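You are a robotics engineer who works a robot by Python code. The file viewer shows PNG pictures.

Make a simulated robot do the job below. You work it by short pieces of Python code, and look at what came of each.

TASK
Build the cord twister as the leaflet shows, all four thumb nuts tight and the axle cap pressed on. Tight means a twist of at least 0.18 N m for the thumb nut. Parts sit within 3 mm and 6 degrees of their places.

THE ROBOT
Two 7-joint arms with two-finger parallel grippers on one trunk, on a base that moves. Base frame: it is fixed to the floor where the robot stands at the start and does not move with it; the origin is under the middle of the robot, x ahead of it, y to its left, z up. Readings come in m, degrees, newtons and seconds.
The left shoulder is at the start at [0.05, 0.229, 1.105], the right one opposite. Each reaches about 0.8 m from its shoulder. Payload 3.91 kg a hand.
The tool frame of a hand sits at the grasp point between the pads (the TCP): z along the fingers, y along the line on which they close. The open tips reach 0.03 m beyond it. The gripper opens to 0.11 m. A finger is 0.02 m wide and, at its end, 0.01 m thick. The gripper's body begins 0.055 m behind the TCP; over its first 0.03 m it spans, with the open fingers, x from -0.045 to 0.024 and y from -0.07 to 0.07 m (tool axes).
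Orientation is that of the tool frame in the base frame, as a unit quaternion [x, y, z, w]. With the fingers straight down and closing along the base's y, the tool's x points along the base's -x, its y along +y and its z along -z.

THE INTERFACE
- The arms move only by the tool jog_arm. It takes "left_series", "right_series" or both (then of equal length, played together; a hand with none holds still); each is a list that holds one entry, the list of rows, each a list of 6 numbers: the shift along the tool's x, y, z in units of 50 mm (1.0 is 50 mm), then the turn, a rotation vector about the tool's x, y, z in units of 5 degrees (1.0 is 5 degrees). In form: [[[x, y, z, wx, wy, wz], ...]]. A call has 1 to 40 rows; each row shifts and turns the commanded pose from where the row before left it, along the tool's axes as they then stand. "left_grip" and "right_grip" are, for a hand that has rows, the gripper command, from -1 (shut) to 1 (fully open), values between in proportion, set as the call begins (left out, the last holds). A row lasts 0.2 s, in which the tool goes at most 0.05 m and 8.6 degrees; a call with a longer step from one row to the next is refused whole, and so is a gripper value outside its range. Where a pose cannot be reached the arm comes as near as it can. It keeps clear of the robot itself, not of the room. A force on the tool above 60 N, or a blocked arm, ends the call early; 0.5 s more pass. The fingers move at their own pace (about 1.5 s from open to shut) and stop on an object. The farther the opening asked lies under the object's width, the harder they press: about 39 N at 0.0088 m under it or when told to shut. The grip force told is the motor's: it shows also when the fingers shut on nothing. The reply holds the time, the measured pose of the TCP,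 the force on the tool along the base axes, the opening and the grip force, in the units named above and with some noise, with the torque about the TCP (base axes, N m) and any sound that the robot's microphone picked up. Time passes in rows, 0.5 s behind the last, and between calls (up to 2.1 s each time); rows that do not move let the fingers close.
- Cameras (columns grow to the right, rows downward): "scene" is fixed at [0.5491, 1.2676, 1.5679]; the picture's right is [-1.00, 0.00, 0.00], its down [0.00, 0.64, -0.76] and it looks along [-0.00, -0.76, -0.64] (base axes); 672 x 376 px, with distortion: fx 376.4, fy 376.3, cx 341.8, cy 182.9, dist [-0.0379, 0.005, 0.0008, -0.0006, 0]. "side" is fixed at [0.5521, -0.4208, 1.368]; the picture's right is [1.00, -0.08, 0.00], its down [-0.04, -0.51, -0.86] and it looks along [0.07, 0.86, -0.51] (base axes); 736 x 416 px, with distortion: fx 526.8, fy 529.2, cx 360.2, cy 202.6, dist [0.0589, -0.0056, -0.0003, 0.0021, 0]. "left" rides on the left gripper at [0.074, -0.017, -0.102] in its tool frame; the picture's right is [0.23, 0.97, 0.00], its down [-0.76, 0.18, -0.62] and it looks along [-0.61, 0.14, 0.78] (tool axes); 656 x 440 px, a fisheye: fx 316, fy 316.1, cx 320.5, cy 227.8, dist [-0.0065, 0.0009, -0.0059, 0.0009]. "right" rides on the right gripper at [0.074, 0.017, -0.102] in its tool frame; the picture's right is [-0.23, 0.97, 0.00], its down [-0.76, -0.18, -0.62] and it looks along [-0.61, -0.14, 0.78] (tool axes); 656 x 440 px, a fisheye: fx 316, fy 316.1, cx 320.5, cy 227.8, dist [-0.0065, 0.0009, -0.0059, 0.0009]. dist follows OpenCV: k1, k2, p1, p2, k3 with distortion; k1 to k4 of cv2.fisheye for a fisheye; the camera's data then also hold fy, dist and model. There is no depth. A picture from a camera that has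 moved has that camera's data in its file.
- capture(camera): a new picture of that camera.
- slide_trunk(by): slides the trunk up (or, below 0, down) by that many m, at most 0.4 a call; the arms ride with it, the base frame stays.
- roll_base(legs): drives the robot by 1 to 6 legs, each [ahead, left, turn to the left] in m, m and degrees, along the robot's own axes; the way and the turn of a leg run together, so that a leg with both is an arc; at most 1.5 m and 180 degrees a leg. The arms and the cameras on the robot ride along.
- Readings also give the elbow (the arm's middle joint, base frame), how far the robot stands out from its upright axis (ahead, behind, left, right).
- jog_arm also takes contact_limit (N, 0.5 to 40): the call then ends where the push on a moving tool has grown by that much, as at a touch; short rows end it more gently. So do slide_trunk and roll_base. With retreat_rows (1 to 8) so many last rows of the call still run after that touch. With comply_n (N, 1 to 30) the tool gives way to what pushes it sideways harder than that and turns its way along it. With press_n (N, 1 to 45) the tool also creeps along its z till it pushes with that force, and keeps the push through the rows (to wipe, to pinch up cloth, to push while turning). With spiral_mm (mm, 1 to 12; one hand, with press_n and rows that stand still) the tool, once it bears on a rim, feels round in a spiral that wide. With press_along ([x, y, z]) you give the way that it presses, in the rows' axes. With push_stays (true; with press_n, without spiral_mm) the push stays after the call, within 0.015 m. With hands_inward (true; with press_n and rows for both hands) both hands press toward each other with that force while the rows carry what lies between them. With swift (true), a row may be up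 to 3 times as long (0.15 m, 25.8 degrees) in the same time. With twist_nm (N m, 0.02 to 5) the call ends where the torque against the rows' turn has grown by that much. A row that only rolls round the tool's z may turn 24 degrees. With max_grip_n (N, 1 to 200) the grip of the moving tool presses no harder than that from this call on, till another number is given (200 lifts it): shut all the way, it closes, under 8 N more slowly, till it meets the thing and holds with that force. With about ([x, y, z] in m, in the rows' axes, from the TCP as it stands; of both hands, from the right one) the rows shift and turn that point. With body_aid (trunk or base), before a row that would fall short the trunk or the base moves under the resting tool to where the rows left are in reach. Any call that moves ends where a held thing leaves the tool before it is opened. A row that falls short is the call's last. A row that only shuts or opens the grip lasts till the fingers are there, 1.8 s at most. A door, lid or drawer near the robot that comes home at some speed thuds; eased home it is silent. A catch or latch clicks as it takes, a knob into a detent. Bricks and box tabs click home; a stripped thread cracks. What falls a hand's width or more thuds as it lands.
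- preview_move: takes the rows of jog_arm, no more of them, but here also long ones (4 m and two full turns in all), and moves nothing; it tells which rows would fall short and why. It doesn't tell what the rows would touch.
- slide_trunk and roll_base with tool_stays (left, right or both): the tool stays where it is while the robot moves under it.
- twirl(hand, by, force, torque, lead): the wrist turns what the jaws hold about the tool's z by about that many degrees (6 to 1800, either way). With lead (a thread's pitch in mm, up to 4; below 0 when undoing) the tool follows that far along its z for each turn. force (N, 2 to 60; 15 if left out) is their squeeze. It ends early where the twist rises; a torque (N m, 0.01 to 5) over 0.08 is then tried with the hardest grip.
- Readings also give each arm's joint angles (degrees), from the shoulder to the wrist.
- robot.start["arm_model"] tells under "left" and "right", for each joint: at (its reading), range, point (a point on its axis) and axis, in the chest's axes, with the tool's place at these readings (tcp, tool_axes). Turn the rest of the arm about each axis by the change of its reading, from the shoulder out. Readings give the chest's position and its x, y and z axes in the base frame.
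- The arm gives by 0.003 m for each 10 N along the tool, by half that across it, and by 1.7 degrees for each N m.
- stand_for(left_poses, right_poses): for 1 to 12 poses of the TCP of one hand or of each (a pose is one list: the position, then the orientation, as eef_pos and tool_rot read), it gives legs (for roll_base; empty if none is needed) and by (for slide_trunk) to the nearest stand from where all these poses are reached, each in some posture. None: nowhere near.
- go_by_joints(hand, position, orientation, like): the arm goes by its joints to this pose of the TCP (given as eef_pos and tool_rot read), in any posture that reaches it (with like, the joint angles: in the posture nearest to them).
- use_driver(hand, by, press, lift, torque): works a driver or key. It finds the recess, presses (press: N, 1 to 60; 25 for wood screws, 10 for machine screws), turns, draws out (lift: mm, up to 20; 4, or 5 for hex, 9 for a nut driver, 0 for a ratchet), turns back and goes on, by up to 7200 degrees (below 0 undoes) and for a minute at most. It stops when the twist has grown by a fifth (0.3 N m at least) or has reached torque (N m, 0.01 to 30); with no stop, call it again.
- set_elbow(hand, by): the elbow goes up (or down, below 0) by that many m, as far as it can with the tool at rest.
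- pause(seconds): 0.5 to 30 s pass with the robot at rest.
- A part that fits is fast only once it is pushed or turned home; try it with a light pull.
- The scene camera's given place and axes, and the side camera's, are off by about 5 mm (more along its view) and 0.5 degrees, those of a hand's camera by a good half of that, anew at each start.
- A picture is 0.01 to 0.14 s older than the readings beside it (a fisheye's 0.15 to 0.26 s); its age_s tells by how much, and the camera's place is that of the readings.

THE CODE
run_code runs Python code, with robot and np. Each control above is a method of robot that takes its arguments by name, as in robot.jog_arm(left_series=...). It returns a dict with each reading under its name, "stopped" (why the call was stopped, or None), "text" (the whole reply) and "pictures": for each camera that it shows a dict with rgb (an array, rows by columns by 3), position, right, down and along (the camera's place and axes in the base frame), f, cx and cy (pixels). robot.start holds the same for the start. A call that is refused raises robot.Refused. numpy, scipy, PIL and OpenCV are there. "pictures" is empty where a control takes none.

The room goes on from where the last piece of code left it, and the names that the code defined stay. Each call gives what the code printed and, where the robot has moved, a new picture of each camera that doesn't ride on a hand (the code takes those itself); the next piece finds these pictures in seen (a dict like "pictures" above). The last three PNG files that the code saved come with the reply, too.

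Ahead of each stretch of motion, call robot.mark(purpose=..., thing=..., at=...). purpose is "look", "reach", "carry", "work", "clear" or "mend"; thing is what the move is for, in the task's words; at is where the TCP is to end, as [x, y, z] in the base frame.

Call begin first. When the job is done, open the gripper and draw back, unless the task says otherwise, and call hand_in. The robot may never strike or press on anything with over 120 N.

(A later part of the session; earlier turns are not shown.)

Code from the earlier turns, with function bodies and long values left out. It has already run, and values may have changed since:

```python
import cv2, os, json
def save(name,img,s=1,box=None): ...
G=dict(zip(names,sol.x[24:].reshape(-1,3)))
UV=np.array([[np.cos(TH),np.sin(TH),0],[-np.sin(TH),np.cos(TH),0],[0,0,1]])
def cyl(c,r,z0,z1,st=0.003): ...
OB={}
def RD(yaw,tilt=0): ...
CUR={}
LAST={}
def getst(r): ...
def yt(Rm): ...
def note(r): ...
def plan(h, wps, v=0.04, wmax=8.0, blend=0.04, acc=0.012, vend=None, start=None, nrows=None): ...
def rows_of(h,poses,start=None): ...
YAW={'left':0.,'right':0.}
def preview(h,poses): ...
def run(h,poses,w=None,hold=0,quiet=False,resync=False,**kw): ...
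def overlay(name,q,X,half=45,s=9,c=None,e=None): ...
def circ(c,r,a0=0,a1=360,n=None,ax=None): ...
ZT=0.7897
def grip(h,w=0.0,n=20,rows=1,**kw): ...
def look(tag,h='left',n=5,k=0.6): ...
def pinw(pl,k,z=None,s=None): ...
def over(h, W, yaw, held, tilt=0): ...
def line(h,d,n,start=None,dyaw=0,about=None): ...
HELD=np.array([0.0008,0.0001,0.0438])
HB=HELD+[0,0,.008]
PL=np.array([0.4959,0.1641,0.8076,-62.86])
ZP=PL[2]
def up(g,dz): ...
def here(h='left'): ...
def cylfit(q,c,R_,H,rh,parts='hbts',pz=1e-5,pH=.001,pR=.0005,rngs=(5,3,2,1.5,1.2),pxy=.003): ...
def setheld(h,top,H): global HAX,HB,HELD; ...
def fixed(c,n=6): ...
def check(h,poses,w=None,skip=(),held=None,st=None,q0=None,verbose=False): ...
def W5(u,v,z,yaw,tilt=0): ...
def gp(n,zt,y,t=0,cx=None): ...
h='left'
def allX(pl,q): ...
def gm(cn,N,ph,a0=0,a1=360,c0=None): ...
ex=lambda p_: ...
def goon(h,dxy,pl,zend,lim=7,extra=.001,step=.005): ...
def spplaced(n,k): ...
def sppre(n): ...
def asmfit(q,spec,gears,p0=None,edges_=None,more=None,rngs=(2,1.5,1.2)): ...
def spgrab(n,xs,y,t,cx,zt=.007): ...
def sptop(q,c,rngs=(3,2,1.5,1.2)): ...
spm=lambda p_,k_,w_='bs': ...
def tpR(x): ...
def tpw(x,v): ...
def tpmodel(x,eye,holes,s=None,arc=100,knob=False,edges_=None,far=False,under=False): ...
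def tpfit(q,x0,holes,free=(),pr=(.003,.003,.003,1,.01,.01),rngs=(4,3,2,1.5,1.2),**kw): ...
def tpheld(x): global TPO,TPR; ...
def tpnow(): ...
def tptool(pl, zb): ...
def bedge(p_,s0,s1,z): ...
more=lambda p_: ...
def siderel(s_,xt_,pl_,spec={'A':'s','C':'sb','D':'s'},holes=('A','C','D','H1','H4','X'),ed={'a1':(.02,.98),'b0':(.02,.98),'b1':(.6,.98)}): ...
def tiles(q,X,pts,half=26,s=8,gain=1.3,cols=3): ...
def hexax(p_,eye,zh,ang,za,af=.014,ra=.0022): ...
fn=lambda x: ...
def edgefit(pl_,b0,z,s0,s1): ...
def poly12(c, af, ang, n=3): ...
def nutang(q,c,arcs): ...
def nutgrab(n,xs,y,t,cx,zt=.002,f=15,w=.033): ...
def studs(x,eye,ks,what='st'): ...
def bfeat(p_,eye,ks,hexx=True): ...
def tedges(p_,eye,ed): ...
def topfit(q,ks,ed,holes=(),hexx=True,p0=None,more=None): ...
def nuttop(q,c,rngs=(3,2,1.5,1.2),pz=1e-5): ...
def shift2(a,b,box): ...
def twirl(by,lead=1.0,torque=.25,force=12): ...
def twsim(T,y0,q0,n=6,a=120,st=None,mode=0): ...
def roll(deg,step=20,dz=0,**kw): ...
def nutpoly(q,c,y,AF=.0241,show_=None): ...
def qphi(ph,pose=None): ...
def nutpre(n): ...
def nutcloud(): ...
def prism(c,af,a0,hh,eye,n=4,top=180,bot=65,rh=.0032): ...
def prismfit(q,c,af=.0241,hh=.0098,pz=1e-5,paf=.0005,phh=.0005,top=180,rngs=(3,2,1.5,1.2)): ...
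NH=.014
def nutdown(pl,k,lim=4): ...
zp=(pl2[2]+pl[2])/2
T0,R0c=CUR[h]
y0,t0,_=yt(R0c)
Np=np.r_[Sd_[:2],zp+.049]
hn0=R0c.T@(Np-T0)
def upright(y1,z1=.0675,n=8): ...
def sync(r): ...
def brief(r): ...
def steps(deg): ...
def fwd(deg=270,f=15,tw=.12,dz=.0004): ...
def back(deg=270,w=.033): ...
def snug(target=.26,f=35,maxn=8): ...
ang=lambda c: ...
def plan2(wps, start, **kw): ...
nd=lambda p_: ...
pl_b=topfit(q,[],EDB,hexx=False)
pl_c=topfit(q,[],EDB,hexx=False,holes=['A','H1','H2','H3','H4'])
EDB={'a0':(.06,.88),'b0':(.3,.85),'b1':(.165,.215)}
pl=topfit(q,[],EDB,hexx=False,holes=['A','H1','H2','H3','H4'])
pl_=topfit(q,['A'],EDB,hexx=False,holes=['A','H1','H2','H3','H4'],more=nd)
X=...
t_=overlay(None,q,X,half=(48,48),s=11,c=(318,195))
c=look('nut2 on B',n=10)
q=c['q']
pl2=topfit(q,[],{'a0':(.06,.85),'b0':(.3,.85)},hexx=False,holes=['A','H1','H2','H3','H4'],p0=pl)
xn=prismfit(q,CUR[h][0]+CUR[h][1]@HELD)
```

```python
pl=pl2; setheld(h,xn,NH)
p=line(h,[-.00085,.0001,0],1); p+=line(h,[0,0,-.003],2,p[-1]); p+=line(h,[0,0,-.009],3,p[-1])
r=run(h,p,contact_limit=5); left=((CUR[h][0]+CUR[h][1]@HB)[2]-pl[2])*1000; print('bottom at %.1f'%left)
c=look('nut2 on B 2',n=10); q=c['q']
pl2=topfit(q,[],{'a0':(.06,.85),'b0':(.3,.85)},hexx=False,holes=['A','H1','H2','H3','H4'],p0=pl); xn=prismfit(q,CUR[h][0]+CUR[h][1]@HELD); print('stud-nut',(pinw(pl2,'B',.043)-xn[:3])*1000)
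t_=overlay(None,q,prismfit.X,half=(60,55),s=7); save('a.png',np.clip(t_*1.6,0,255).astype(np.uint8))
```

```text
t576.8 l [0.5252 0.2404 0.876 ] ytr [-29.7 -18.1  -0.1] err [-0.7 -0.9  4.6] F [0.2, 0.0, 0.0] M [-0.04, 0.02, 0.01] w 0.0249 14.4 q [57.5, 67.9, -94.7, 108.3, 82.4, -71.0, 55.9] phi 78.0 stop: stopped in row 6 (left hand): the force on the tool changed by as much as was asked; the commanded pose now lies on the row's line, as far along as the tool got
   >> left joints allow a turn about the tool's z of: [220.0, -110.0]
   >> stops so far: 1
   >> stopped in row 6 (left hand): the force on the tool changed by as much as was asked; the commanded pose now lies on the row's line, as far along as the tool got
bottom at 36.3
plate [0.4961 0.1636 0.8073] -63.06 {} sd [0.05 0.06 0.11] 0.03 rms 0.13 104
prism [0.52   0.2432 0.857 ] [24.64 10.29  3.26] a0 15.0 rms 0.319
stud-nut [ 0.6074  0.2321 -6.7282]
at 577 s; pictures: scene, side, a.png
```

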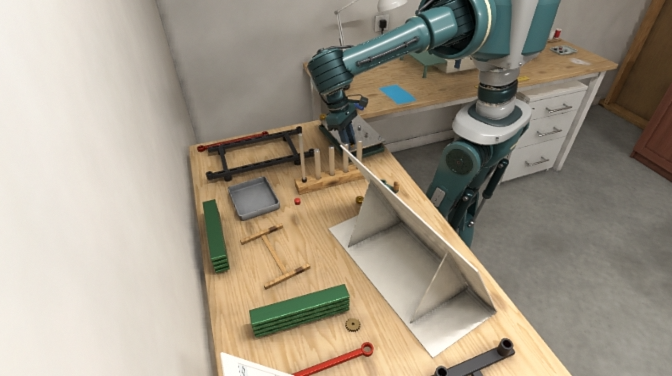

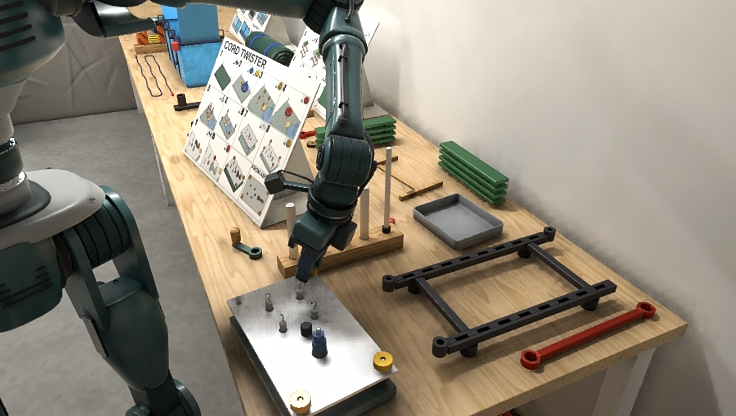

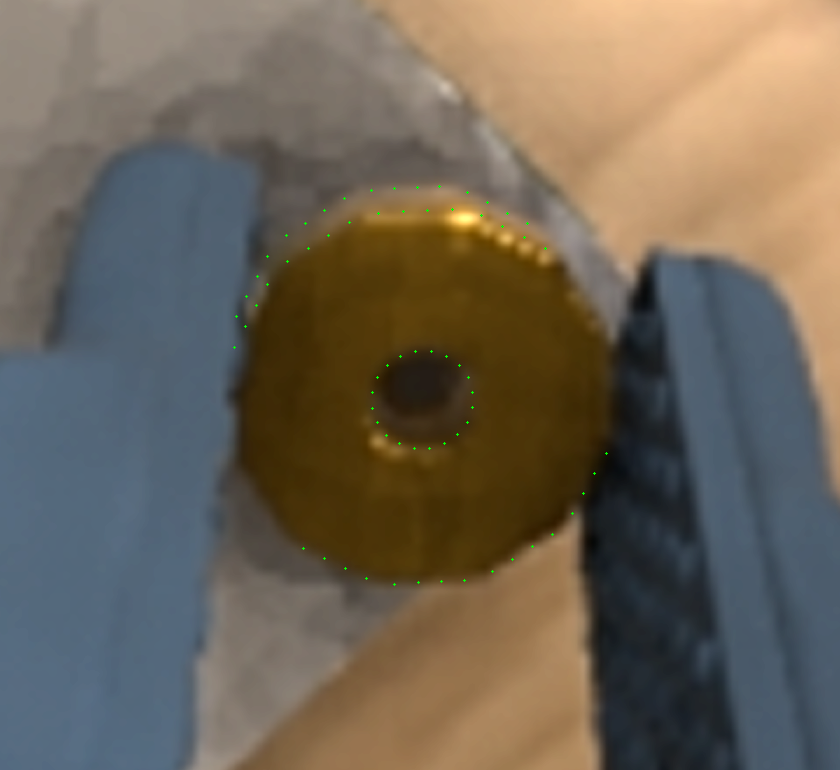

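```python
def prepup(pl2,k,xn):
    global Np,zp,T0,R0c,y0,t0,hn0
    S_=(pinw(pl2,k,0)+xn[:3])/2; zp=pl2[2]; T0,R0c=CUR[h]; y0,t0,_=yt(R0c); Np=np.r_[S_[:2],zp+.0492]; hn0=R0c.T@(Np-T0); print(Np,hn0*1000)
prepup(pl2,'B',xn)
for y1 in (35,45):
    pp=upright(y1,n=13); q1=check(h,pp,.033,skip=('top','pinB'))
    ps=[(pp[-1][0]-[0,0,.003],RD(y1-d),y1-d) for d in np.arange(10,271,10)]
    check(h,ps,.033,skip=('top','pinB'),q0=q1)
print([round(min((p[0]+p[1]@[x,0,.03])[2]-zp for x in (-.01,.01))*1000,1) for p in pp])
print(np.degrees(np.linalg.norm(np.array(rows_of(h,pp))[:,3:],axis=1)*np.radians(5)).round(1)); preview(h,pp)
```

```text
[0.5203 0.2433 0.8565] [-0.4965  0.1304 19.9631]
rows 13 hand [('g3', (9, 0))] arm 88 mm @12 joint 4 margin 22 @12 short 0.0 maxstep 8 end q [ 51.  74. -93. 122.  57. -63. 137.]
rows 27 hand [('g3', (8, 6)), ('rod1', (20, 16))] arm 88 mm @0 joint 4 margin 23 @6 short 0.0 maxstep 10 end q [  73.   72. -118.  121.   58.  -57. -129.]
rows 13 hand [('g3', (9, 0)), ('rod1', (20, 11))] arm 88 mm @12 joint 4 margin 22 @12 short 0.0 maxstep 9 end q [ 51.  74. -92. 122.  57. -63. 147.]
rows 27 hand [('g3', (8, 7)), ('rod1', (20, 17))] arm 87 mm @0 joint 4 margin 23 @7 short 0.0 maxstep 10 end q [  72.   72. -118.  121.   58.  -57. -119.]
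[np.float64(36.7), np.float64(36.7), np.float64(36.8), np.float64(36.8), np.float64(36.9), np.float64(37.0), np.float64(37.1), np.float64(37.2), np.float64(37.3), np.float64(37.4), np.float64(37.5), np.float64(37.6), np.float64(37.7)]
[3.6 4.8 5.7 6.4 7.  7.3 7.4 7.3 7.  6.4 5.7 4.8 3.6]
preview: every row is in reach
at 577 s; pictures: scene, side
```

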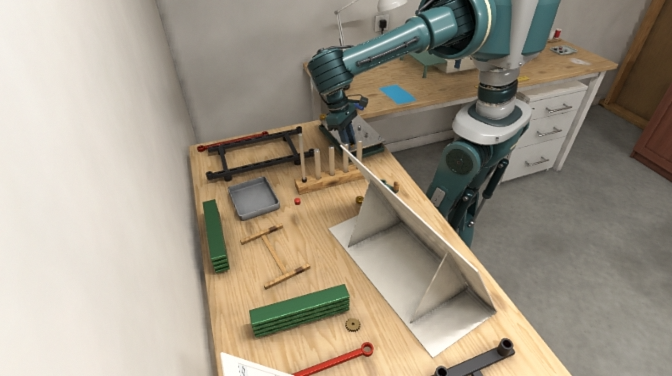

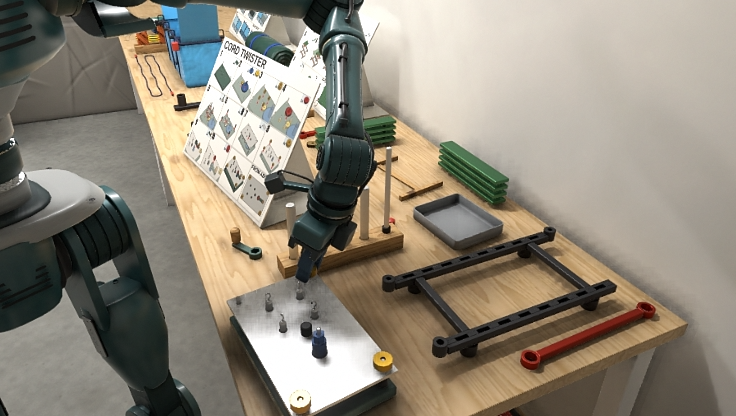

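```python
pp=upright(31,n=12); P0_=(*CUR[h],YAW[h])
robot.mark(purpose='work',thing='thumb nut',at=[float(v) for v in pp[-1][0]])
r=run(h,[P0_]*2+pp,w=.033,hold=2)
c=look('nut2 upright',n=10); q=c['q']; save('b.png',q['rgb'])
T_,R_=CUR[h]; xn=prismfit(q,Np); print('nut in tool',R_.T@(xn[:3]-T_)*1000)
overlay('a.png',q,prismfit.X,half=(60,55),s=7);
```

```text
t580.3 l [0.5213 0.2449 0.8747] ytr [30.7 -0.1  0. ] err [ 1.   1.6 -0.3] F [0.6, -0.1, -0.4] M [-0.01, -0.02, -0.01] w 0.0325 0.1 q [49.0, 74.0, -90.8, 121.5, 56.9, -63.1, 131.9] phi 77.0 stop: None
   >> left joints allow a turn about the tool's z of: [310.0, -40.0]
   >> stops so far: 1
prism [0.5201 0.2444 0.8565] [24.71  9.84  3.21] a0 15.0 rms 0.238
nut in tool [ 0.5546  0.3655 18.7163]
at 580 s; pictures: scene, side, b.png, a.png
```

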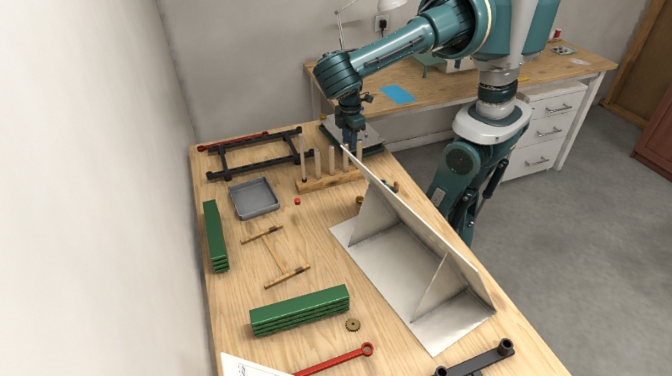

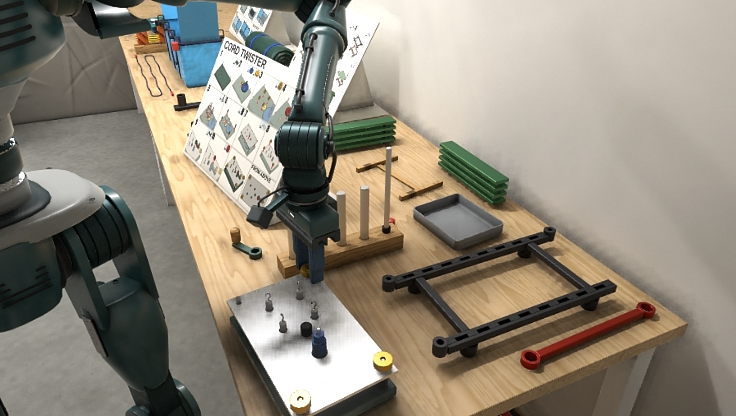

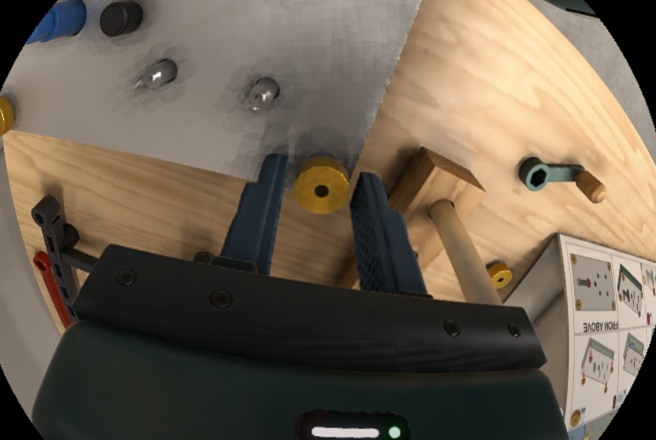

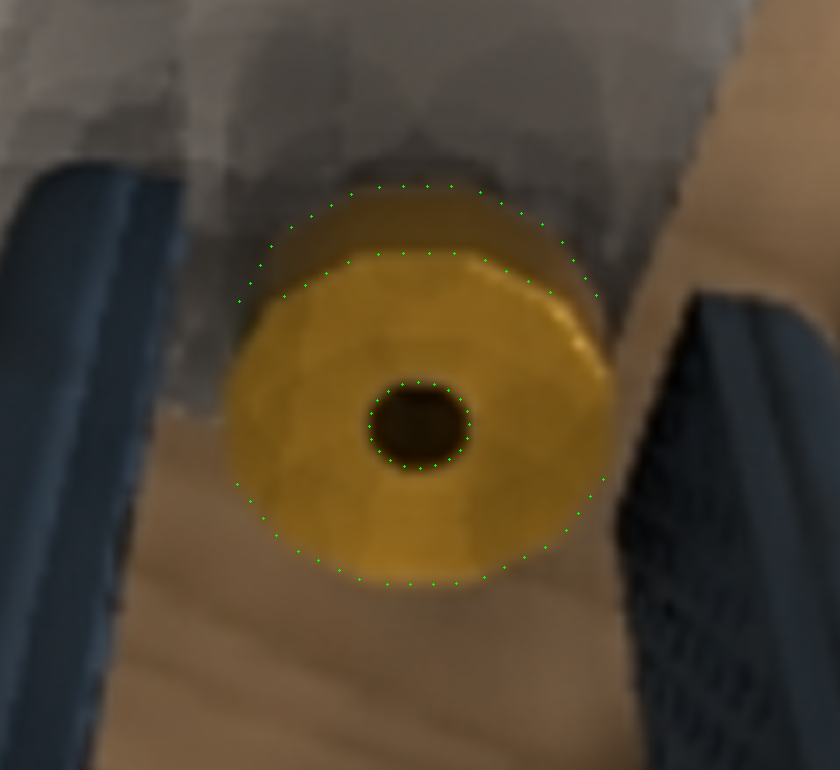

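```python
Bcrank=c
def fwd(deg=270,f=15,tw=.12,dz=.0004,dxy=(0,0)):
    rows=[[dxy[0]/.05,dxy[1]/.05,0,0,0,0],[0,0,0,0,0,0],[0,0,dz/.05,0,0,0]]+[[0,0,0,0,0,s/5] for s in steps(deg)]
    r=note(robot.jog_arm(left_series=[rows],left_grip=-1,max_grip_n=f,twist_nm=tw)); sync(r); brief(r); return r
def screw(dxy,n=6,tot=0):
    for i in range(n):
        if i: back()
        y_=YAW[h]; r=fwd(dxy=dxy if i==0 else (0,0)); tot+=y_-YAW[h]; print('total',round(tot))
        if r['stopped'] or np.linalg.norm(r['left_contact_force'])>6: break
    return r,tot
sdA=fixed('side',8)
r,tot=screw((.0005,.0003))
c=look('nut2 down',n=8); overlay('a.png',c['q'],np.array([Np]),half=(60,55),s=7,c=(320,185));
sd=fixed('side',8)
for nm,bx in {'C':(370,348,398,376),'D':(286,388,316,414)}.items(): print(nm,shift2(sdA,sd,bx))
```

```text
t584.6 [0.5195, 0.2428, 0.8743] yaw -239.3 F [-0.8, -1.2, 0.8] M [-0.04, 0.01, 0.05] w 0.0233 13.0 q7 -133.6 elb z 1.2361 None []
total 270
t588.3 [0.521, 0.2448, 0.8742] yaw 31.0 F [1.0, -0.7, 0.0] M [0.0, -0.02, 0.0] w 0.033 0.0 q7 133.0 elb z 1.2125 None []
t592.6 [0.5187, 0.2443, 0.8746] yaw -239.3 F [-0.8, 1.4, -0.2] M [0.03, 0.05, 0.01] w 0.023 14.5 q7 -133.3 elb z 1.2356 None []
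total 540
t596.3 [0.5192, 0.2439, 0.8747] yaw 31.1 F [-0.7, 0.9, 0.0] M [-0.01, -0.01, 0.02] w 0.0333 0.0 q7 132.8 elb z 1.2134 None []
t600.5 [0.5201, 0.2448, 0.8734] yaw -239.3 F [-2.4, -1.2, 0.4] M [-0.01, -0.06, 0.02] w 0.0232 13.9 q7 -133.4 elb z 1.2337 None []
total 811
t604.2 [0.5189, 0.2451, 0.8743] yaw 30.9 F [0.5, -0.2, -0.7] M [-0.01, 0.03, 0.01] w 0.0332 0.2 q7 132.8 elb z 1.2104 None []
t608.7 [0.5186, 0.2446, 0.8738] yaw -239.1 F [-0.6, 0.1, -2.9] M [-0.05, -0.03, -0.06] w 0.0231 14.3 q7 -133.2 elb z 1.2356 None []
total 1081
t613.2 [0.5205, 0.2429, 0.872] yaw 30.6 F [0.9, -0.4, -0.1] M [-0.01, 0.0, -0.01] w 0.0331 0.0 q7 132.8 elb z 1.211 None []
t617.4 [0.5203, 0.2433, 0.8715] yaw -239.3 F [-2.3, -2.0, -0.6] M [0.0, -0.04, 0.03] w 0.0231 14.8 q7 -133.2 elb z 1.236 None []
total 1351
t621.1 [0.5199, 0.2448, 0.874] yaw 31.0 F [0.3, -1.0, -0.2] M [-0.02, 0.02, -0.01] w 0.0331 0.0 q7 132.6 elb z 1.2133 None []
t624.0 [0.5195, 0.2448, 0.8726] yaw -69.5 F [0.0, 1.3, 0.4] M [0.06, 0.03, -0.02] w 0.0234 14.8 q7 33.5 elb z 1.2154 stopped in row 10 (left hand): the torque grew by the amount asked; the commanded pose is now the measured one []
total 1451
C (array([ 0.01, -0.01], dtype=float32), 1.0)
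D (array([-0.,  0.], dtype=float32), 1.0)
at 624 s; pictures: scene, side, a.png
```

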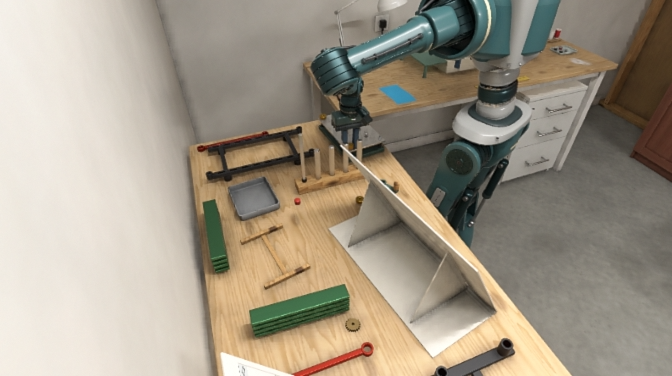

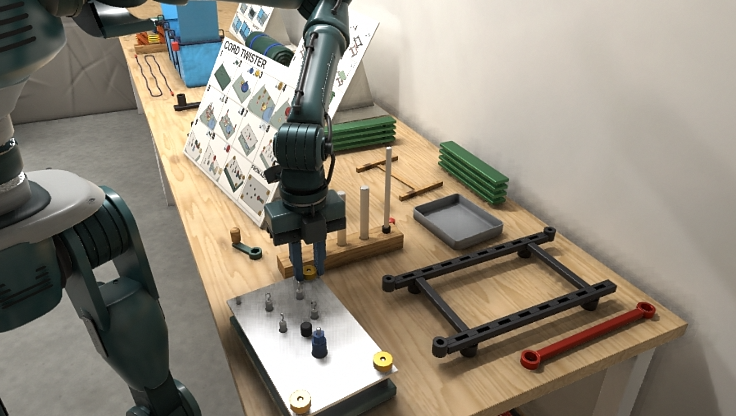

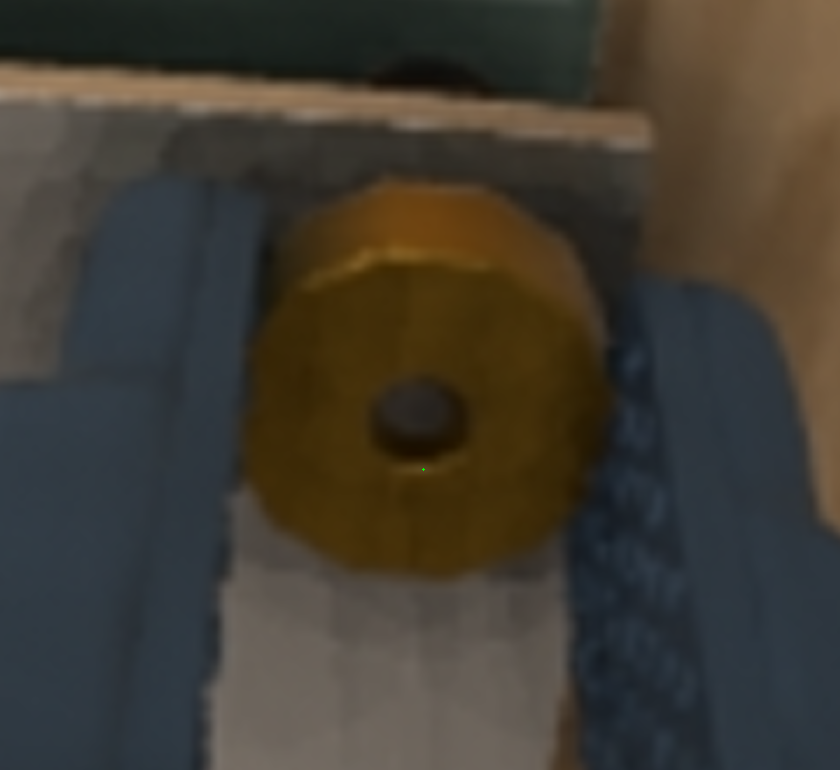

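```python
def snug(target=.26,f=35,maxn=6):
    r=note(robot.jog_arm(left_series=[[[0]*6,[0,0,0,0,0,.3],[0,0,0,0,0,.3],[0]*6]],left_grip=-1,max_grip_n=f)); sync(r); brief(r); m=r['left_moment'][2]
    for i in range(maxn):
        if m>=target-.01: break
        d=float(np.clip((target+.02-m)/.012,2,10))
        r=note(robot.jog_arm(left_series=[[[0,0,0,0,0,d/15]]*3+[[0]*6]])); sync(r); print('step %.1f'%d,end=' '); brief(r); m=r['left_moment'][2]
    return m
x0=ang(c); m=snug()
c=look('nut2 snug',n=8); x1=ang(c); overlay('a.png',c['q'],prismfit.X,half=(60,55),s=7,c=(320,185));
sd=fixed('side',8)
for nm,bx in {'C':(370,348,398,376),'D':(286,388,316,414)}.items(): print(nm,shift2(sdA,sd,bx))
```

```text
prism [0.5195 0.244  0.8526] [24.6  10.22  3.26] a0 25.0 rms 0.275
t624.9 [0.5196, 0.2446, 0.8726] yaw -72.0 F [-0.8, 2.3, 0.2] M [0.0, 0.02, 0.27] w 0.0229 29.7 q7 31.0 elb z 1.2162 None []
prism [0.5195 0.2444 0.8526] [24.38 10.51  3.24] a0 25.0 rms 0.301
C (array([0.02, 0.  ], dtype=float32), 1.0)
D (array([-0.01,  0.  ], dtype=float32), 1.0)
at 625 s; pictures: scene, side, a.png
```

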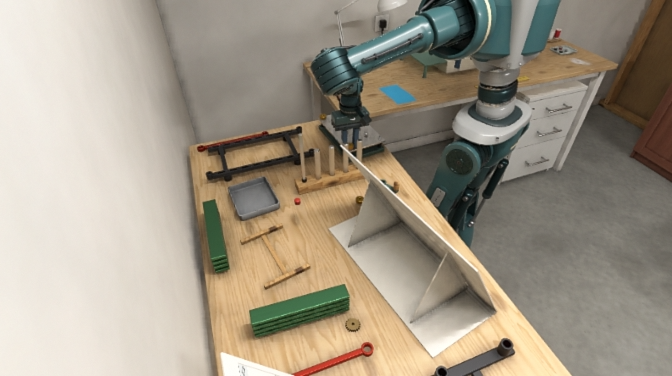

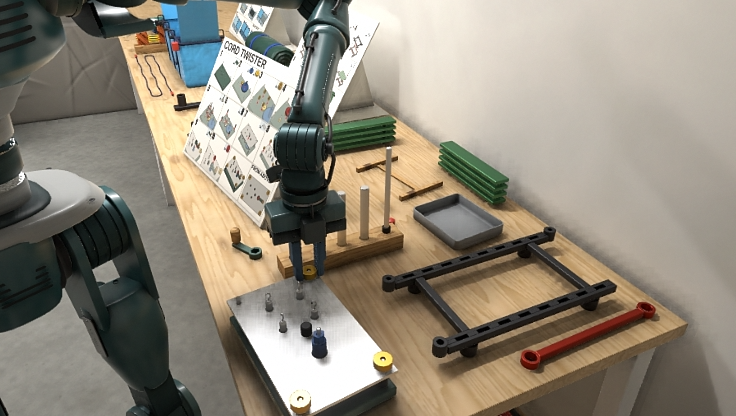

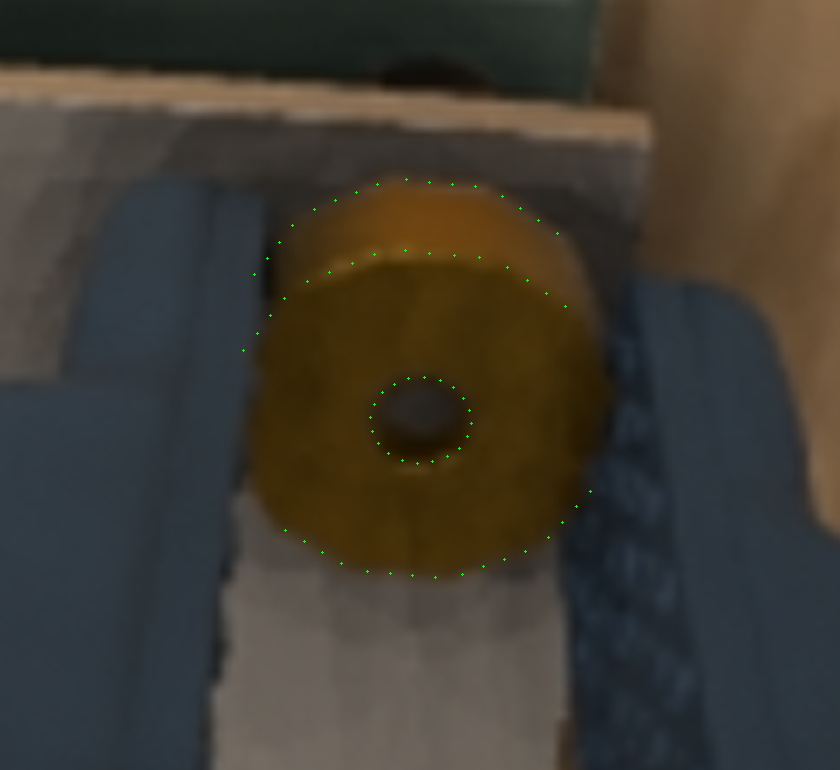

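```python
OB['nutB']=cyl(pinw(PL,'B',0)[:2],.0125,ZP+.031,ZP+.045)
xs=cylfit(Bcrank['q'],G['nut1'],.0124,.0098,.0032,parts='h',pz=1e-5,pR=.0003,rngs=(4,3,2,1.5)); overlay('a.png',Bcrank['q'],cylfit.X,half=(30,30),s=12)
h0=here(); print(h0,getst(LAST))
for (y,t) in [(-45,-10),(-45,-15),(-38,-13),(-30,-15),(-30,-18),(-20,-20),(-55,-8)]:
    g=gp('nut1',.002,y,t,np.sign(t)*min(abs(t)/30,1)*.004); ax=-RD(y,t)[:,2]
    top=g+np.r_[ax*.17,0,0]
    pp=plan(h,[up(h0,.06),W5(.60,.09,.985,y,t),top,g],v=.03,blend=.03); print((y,t),top.round(3),(UV@top[:3]).round(3),end=' '); q1=check(h,pp,.033,skip=('nut1','top','nutB','pinB'))
```

```text
cyl [0.493  0.4511 0.8035] R,H,rh [12.4   9.8   2.89] rms 0.11 30
[  0.5195   0.2446   0.8728 -72.0029   0.0719] (np.float64(0.094), np.float64(0.2311), np.float64(-45.45783786730872), np.float64(1.279))
(-45, -10) [  0.518   0.427   0.99  -45.    -10.   ] [0.638 0.209 0.99 ] rows 17 hand [('leaflet', (24, 16)), ('g3', (26, 0)), ('rod2', (27, 5)), ('rod1', (33, 7))] arm 33 mm @16 joint 4 margin 9 @8 short 0.0 maxstep 6 end q [  54.   93. -121.  116.   58.  -40.   38.]
(-45, -15) [  0.529   0.416   0.987 -45.    -15.   ] [0.644 0.194 0.987] rows 17 hand [('g3', (26, 0)), ('rod2', (26, 5)), ('rod1', (32, 7))] arm 36 mm @16 joint 4 margin 14 @8 short 0.0 maxstep 6 end q [  52.   91. -117.  114.   65.  -46.   34.]
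(-38, -13) [  0.528   0.424   0.989 -38.    -13.   ] [0.647 0.202 0.989] rows 18 hand [('g3', (26, 0)), ('leaflet', (27, 17)), ('rod2', (27, 5))] arm 32 mm @17 joint 4 margin 13 @9 short 0.0 maxstep 6 end q [  53.   92. -119.  114.   66.  -42.   39.]
(-30, -15) [  0.537   0.426   0.987 -30.    -15.   ] [0.656 0.201 0.987] rows 19 hand [('rod2', (26, 6)), ('g3', (26, 0)), ('leaflet', (26, 18)), ('rod1', (53, 3))] arm 29 mm @18 joint 4 margin 14 @4 short 0.0 maxstep 6 end q [  53.   92. -117.  112.   72.  -42.   41.]
(-30, -18) [  0.546   0.421   0.985 -30.    -18.   ] [0.662 0.193 0.985] rows 19 hand [('rod2', (22, 16)), ('g3', (26, 0)), ('rod1', (53, 3))] arm 30 mm @18 joint 4 margin 15 @3 short 0.0 maxstep 5 end q [  52.   90. -116.  110.   77.  -45.   38.]
(-20, -20) [  0.556   0.428   0.983 -20.    -20.   ] [0.674 0.196 0.983] rows 20 hand [('rod3', (24, 18)), ('g3', (26, 0)), ('rod2', (26, 8)), ('leaflet', (47, 14))] arm 25 mm @19 joint 4 margin 15 @3 short 0.0 maxstep 6 end q [  52.   91. -115.  107.   85.  -45.   40.]
(-55, -8) [  0.509   0.429   0.991 -55.     -8.   ] [0.631 0.214 0.991] rows 17 hand [('leaflet', (18, 16)), ('g3', (26, 0)), ('rod2', (30, 5)), ('rod1', (32, 6))] arm 35 mm @16 joint 4 margin 6 @8 short 0.0 maxstep 6 end q [  55.   93. -123.  117.   52.  -39.   33.]
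at 625 s; pictures: a.png
```

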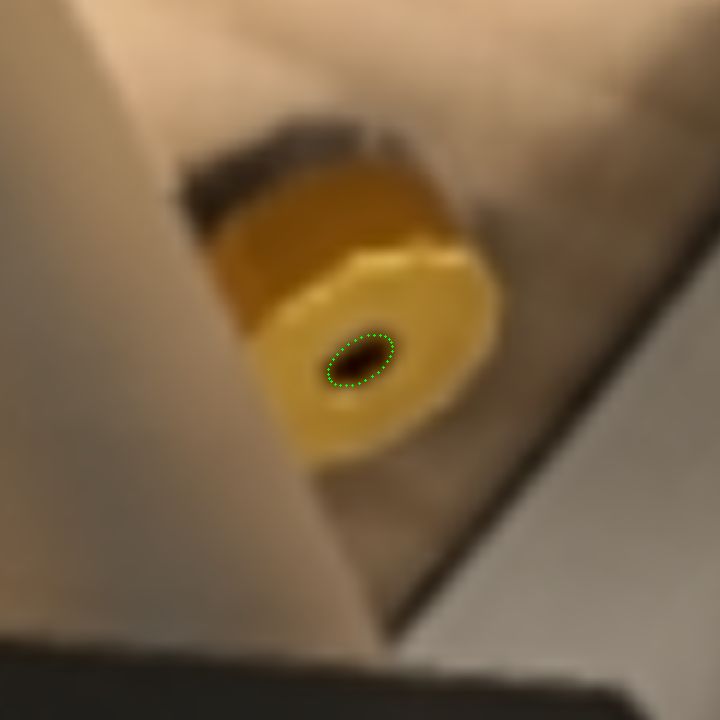

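```python
G['nut1']=np.r_[.4935,.451,ZT+NH]; y,t=-45,-14; cx=-.0019
g=gp('nut1',.002,y,t,cx); ax=-RD(y,t)[:,2]; top=g+np.r_[ax*.17,0,0]; P0_=(*CUR[h],YAW[h])
pp=plan(h,[up(h0,.06),W5(.60,.08,.99,y,t),top,g+np.r_[ax*.03,0,0]],v=.03,blend=.03); q1=check(h,pp,.033,skip=('nut1','top','nutB','pinB')); preview(h,pp)
robot.mark(purpose='reach',thing='thumb nut',at=[float(v) for v in g[:3]])
r=run(h,[P0_]*2+pp,w=.033,hold=2)
a=look('pre nut1',n=10); q=a['q']
xs=cylfit(q,G['nut1'],.0124,.0098,.0032,parts='ht',pz=1e-5,pR=.0003,rngs=(8,5,3,2,1.5)); xs=prismfit(q,xs[:3]); print((xs[:3]-G['nut1'])*1000)
overlay('a.png',q,prismfit.X,half=(90,75),s=6); save('b.png',cv2.resize(q['rgb'],None,fx=1.6,fy=1.6,interpolation=cv2.INTER_CUBIC))
```

```text
rows 16 hand [('g3', (26, 0)), ('rod2', (29, 13)), ('rod1', (35, 7)), ('leaflet', (55, 11))] arm 48 mm @15 joint 4 margin 13 @8 short 0.0 maxstep 6 end q [  55.   96. -115.  118.   66.  -50.   31.]
preview: every row is in reach
t629.3 l [0.5035 0.4399 0.853 ] ytr [-45.6 -13.5  -0.1] err [ 1.  -2.1  0.7] F [-0.3, 0.2, -0.2] M [-0.02, 0.0, 0.0] w 0.0328 0.0 q [55.0, 95.3, -114.7, 117.9, 66.2, -49.5, 31.0] phi 45.0 stop: None
   >> left joints allow a turn about the tool's z of: [200.0, -140.0]
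   >> stops so far: 1
cyl [0.4918 0.4507 0.8037] R,H,rh [12.85  9.8   3.46] rms 0.14 46
prism [0.492  0.4506 0.8037] [24.97  9.81  3.46] a0 0.0 rms 0.266
[-1.486  -0.4471  0.0001]
at 629 s; pictures: scene, side, a.png, b.png
```

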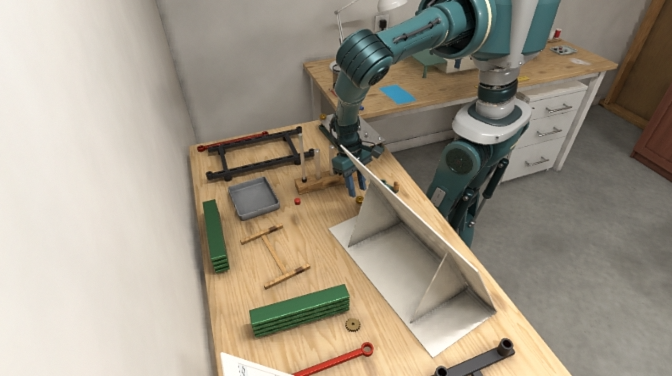

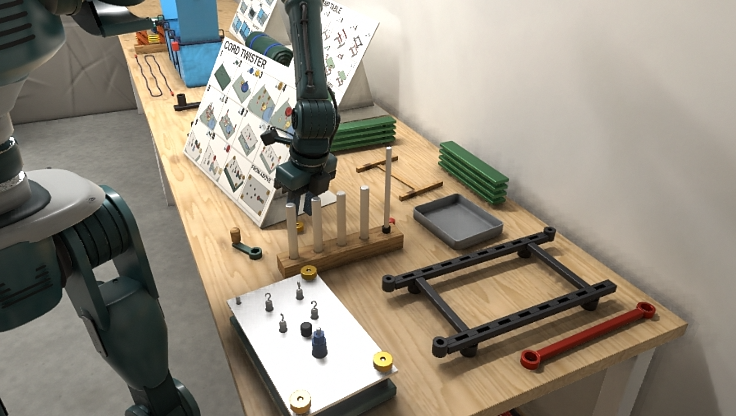

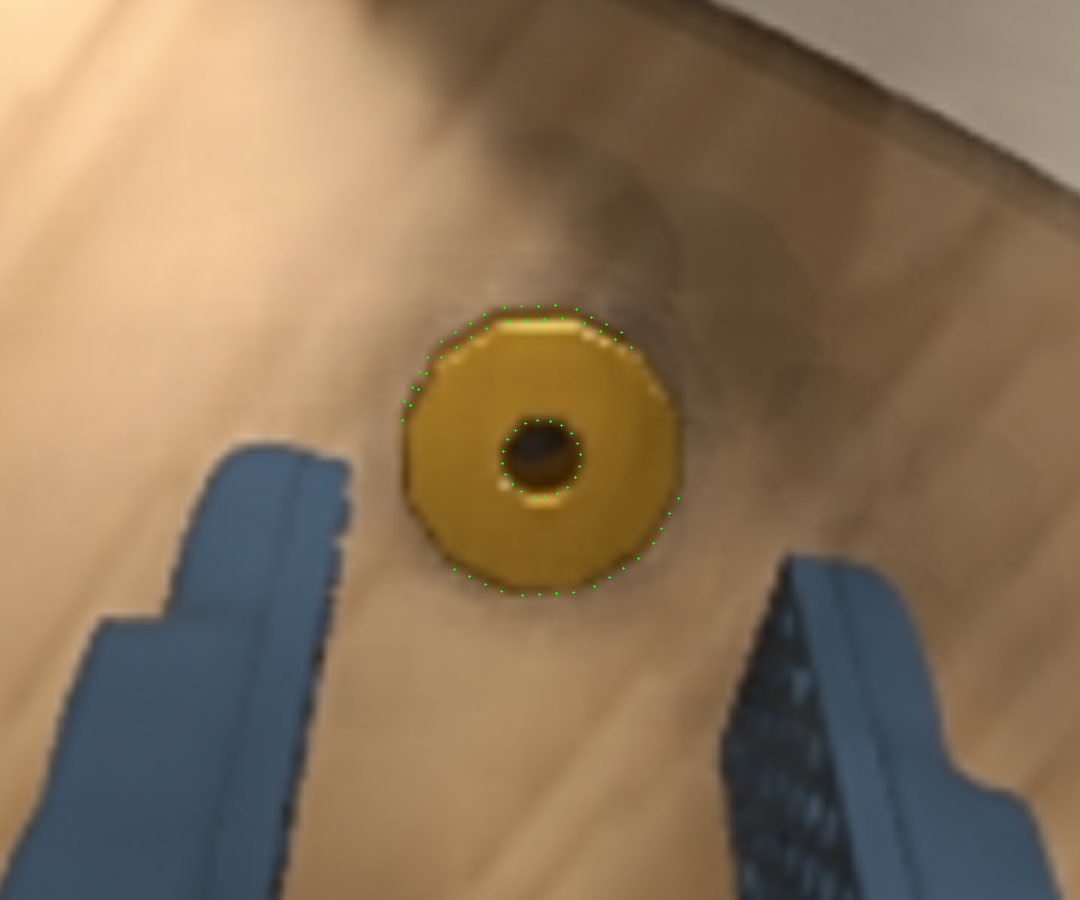

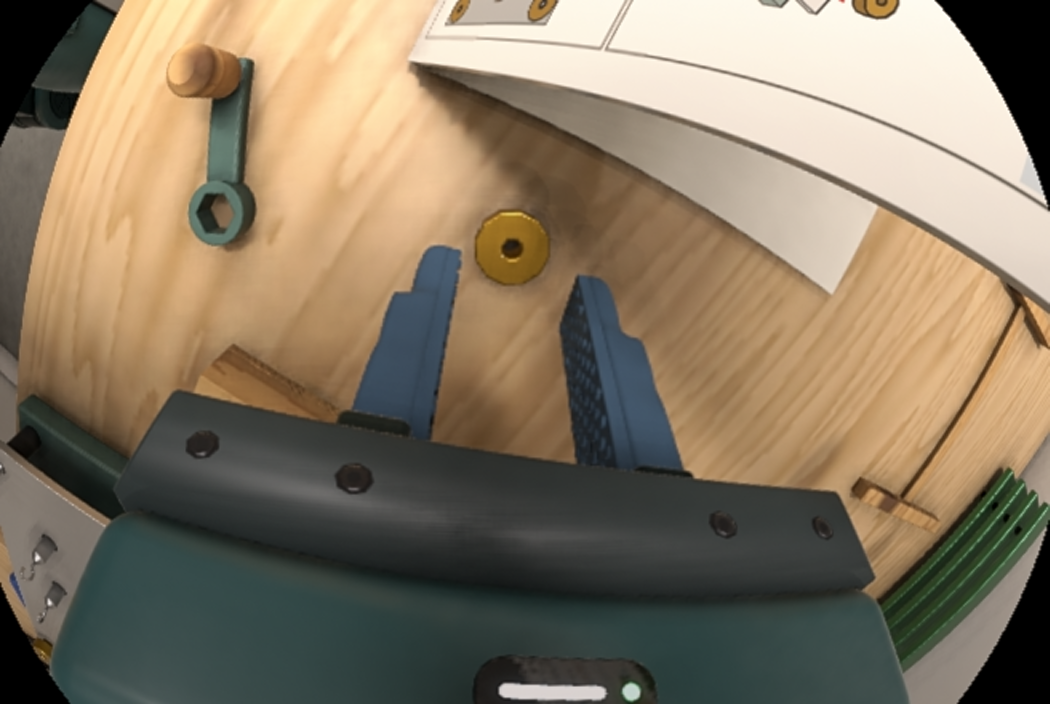

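```python
Acrank=a
G['nut1']=np.r_[xs[:2],ZT+NH]; g=gp('nut1',.002,y,t,cx)
r=run(h,plan(h,[g],v=.012,acc=.005),w=.033,contact_limit=4)
if not r['stopped']: grip(h,0,15,4)
b=look('grip nut1',n=10); q=b['q']; Acrank2=b
xs=prismfit(q,G['nut1']); setheld(h,xs,NH); print(HELD*1000,HB*1000); del OB['nut1']
overlay('a.png',q,prismfit.X,half=(60,55),s=8)
NC=nutcloud(); h0=here(); t1=h0[4]; SA=pinw(PL,'A',.043)
for yA in (-60,-45,-25,-5,15):
    e=over(h,SA+[0,0,.008],yA,HB,t1)
    pp=plan(h,[h0+np.r_[ax*.165,0,0],W5(.57,.07,.985,(y+yA)/2,t1),up(e,.04),e],v=.03,blend=.04,vend=.006); print(yA); check(h,pp,.025,skip=('top','pinA'),held=NC)
```

```text
t631.1 l [0.498  0.4456 0.823 ] ytr [-45.1 -13.9   0.3] err [ 2.2 -1.1 -0.2] F [-0.8, -0.1, 0.0] M [0.0, -0.04, 0.03] w 0.0328 0.1 q [52.0, 90.6, -117.2, 113.9, 63.2, -44.6, 35.2] phi 39.0 stop: None
   >> left joints allow a turn about the tool's z of: [200.0, -130.0]
   >> stops so far: 1
t632.7 l [0.4979 0.4455 0.8229] ytr [-45.1 -13.9   0.3] err [ 2.1 -1.2 -0.3] F [-0.9, 0.2, 0.4] M [0.02, -0.01, -0.02] w 0.024 14.1 q [52.0, 90.5, -117.2, 113.9, 63.2, -44.6, 35.2] phi 39.0 stop: None
   >> left joints allow a turn about the tool's z of: [200.0, -130.0]
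   >> stops so far: 1
prism [0.4932 0.4501 0.8037] [24.26  9.75  3.59] a0 0.0 rms 0.349
[ 0.4135 -0.0896 20.2537] [-2.9603 -0.1345 33.841 ]
-60
rows 19 hand [('g4', (22, 18)), ('rod2', (28, 1)), ('rod1', (29, 8)), ('leaflet', (56, 4))] arm 40 mm @0 joint 4 margin 11 @8 short 0.0 maxstep 6 end q [ 58.  52. -98. 122.  67. -81.  59.]
  held [49 48 49 54 60 61 46 31 27 27 31 46 67 56 43 34 31 31 31]
-45
rows 19 hand [('g4', (28, 18)), ('rod2', (28, 1)), ('rod1', (29, 8)), ('leaflet', (56, 4))] arm 40 mm @0 joint 4 margin 11 @8 short 0.0 maxstep 6 end q [ 58.  55. -98. 122.  69. -77.  71.]
  held [49 48 49 54 60 61 47 31 27 27 31 46 67 56 43 33 31 31 31]
-25
rows 19 hand [('rod2', (28, 1)), ('rod1', (29, 8)), ('g4', (33, 18)), ('leaflet', (55, 4))] arm 40 mm @0 joint 4 margin 12 @7 short 0.0 maxstep 8 end q [ 58.  58. -98. 123.  70. -72.  88.]
  held [49 48 49 54 60 62 47 31 27 27 31 47 68 56 42 33 31 31 31]
-5
rows 19 hand [('rod2', (28, 1)), ('rod1', (29, 8)), ('g4', (31, 18)), ('leaflet', (55, 4))] arm 40 mm @0 joint 4 margin 12 @7 short 0.0 maxstep 10 end q [ 57.  62. -98. 125.  69. -66. 106.]
  held [49 48 49 54 60 62 47 31 27 27 31 47 68 56 42 33 31 31 31]
15
rows 19 hand [('g4', (24, 18)), ('rod2', (28, 1)), ('rod1', (29, 8)), ('leaflet', (55, 4))] arm 40 mm @0 joint 4 margin 12 @13 short 0.0 maxstep 12 end q [ 56.  65. -99. 127.  65. -60. 126.]
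  held [49 48 49 53 60 62 47 32 27 27 31 47 68 56 42 33 31 31 31]
at 633 s; pictures: scene, side, a.png
```

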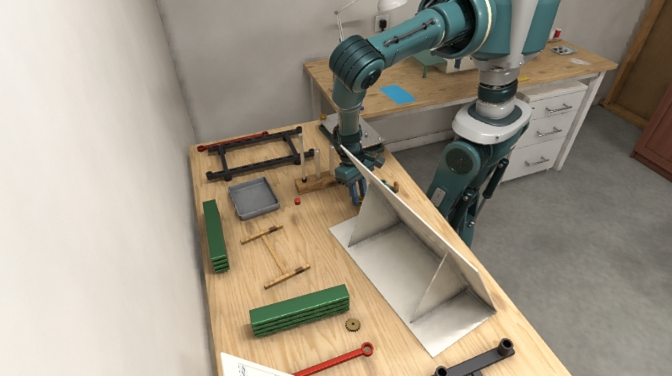

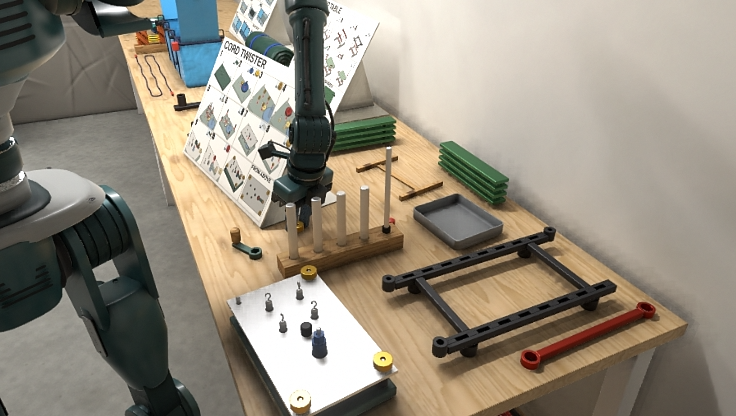

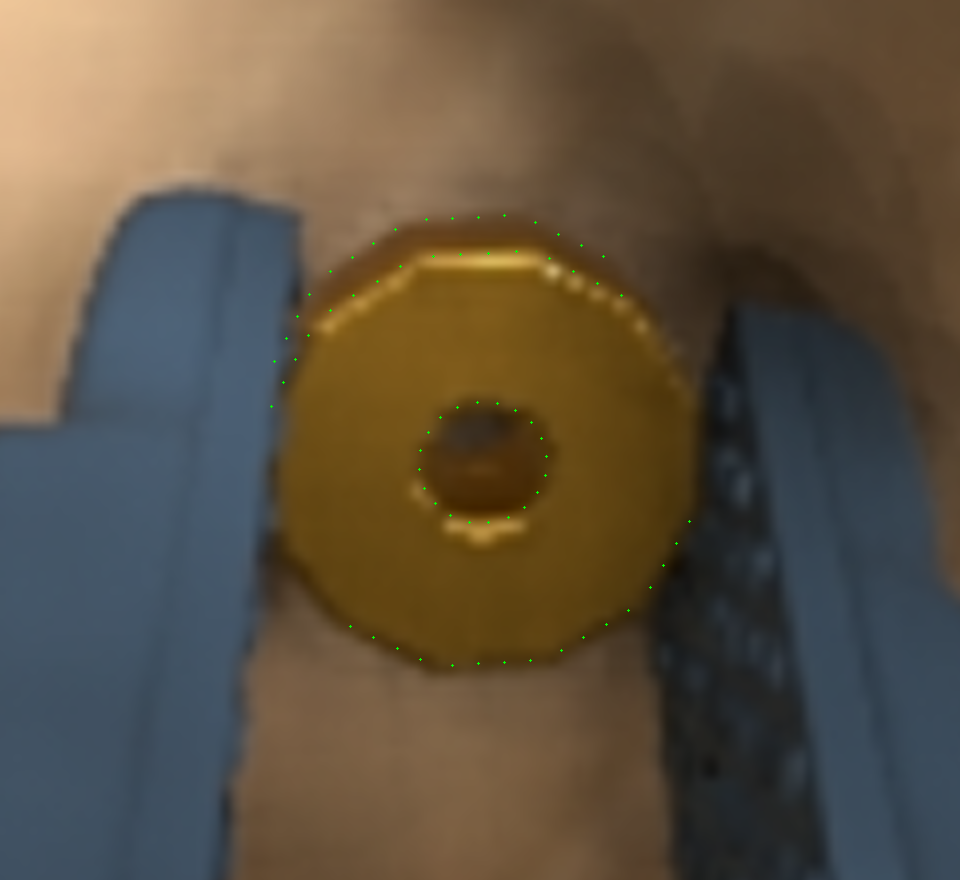

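```python
yA=-20; e=over(h,SA+[0,0,.008],yA,HB,t1)
pp=plan(h,[h0+np.r_[ax*.165,0,0],W5(.57,.07,.985,(y+yA)/2,t1),up(e,.04),e],v=.03,blend=.04,vend=.006); check(h,pp,.025,skip=('top','pinA'),held=NC); preview(h,pp)
robot.mark(purpose='carry',thing='thumb nut',at=[float(v) for v in e[:3]-[0,0,.016]])
r=run(h,pp,hold=3)
c=look('nut1 over A',n=10); q=c['q']
X=np.r_[tedges(PL,q['position'],{'a0':(0,1),'b0':(0,1)})[0],[pinw(PL,'B',.045),pinw(PL,'D',.045),pinw(PL,'A',.043)]]
overlay('a.png',q,X,half=(328,220),s=1.8,c=(328,220));
```

```text
rows 19 hand [('rod2', (28, 1)), ('rod1', (29, 8)), ('g4', (34, 18)), ('leaflet', (55, 4))] arm 40 mm @0 joint 4 margin 12 @7 short 0.0 maxstep 8 end q [ 58.  59. -98. 124.  70. -70.  92.]
  held [49 48 49 54 60 62 47 31 27 27 31 47 68 56 42 33 31 31 31]
preview: every row is in reach
t637.2 l [0.4219 0.1906 0.8916] ytr [-20.5 -13.8  -0.3] err [-0.   1.2 -0.6] F [0.1, 0.5, -0.2] M [-0.02, -0.02, -0.01] w 0.024 14.1 q [60.0, 59.3, -99.9, 124.3, 70.2, -69.3, 92.2] phi 85.0 stop: None
   >> left joints allow a turn about the tool's z of: [270.0, -80.0]
   >> stops so far: 1
at 637 s; pictures: scene, side, a.png
```

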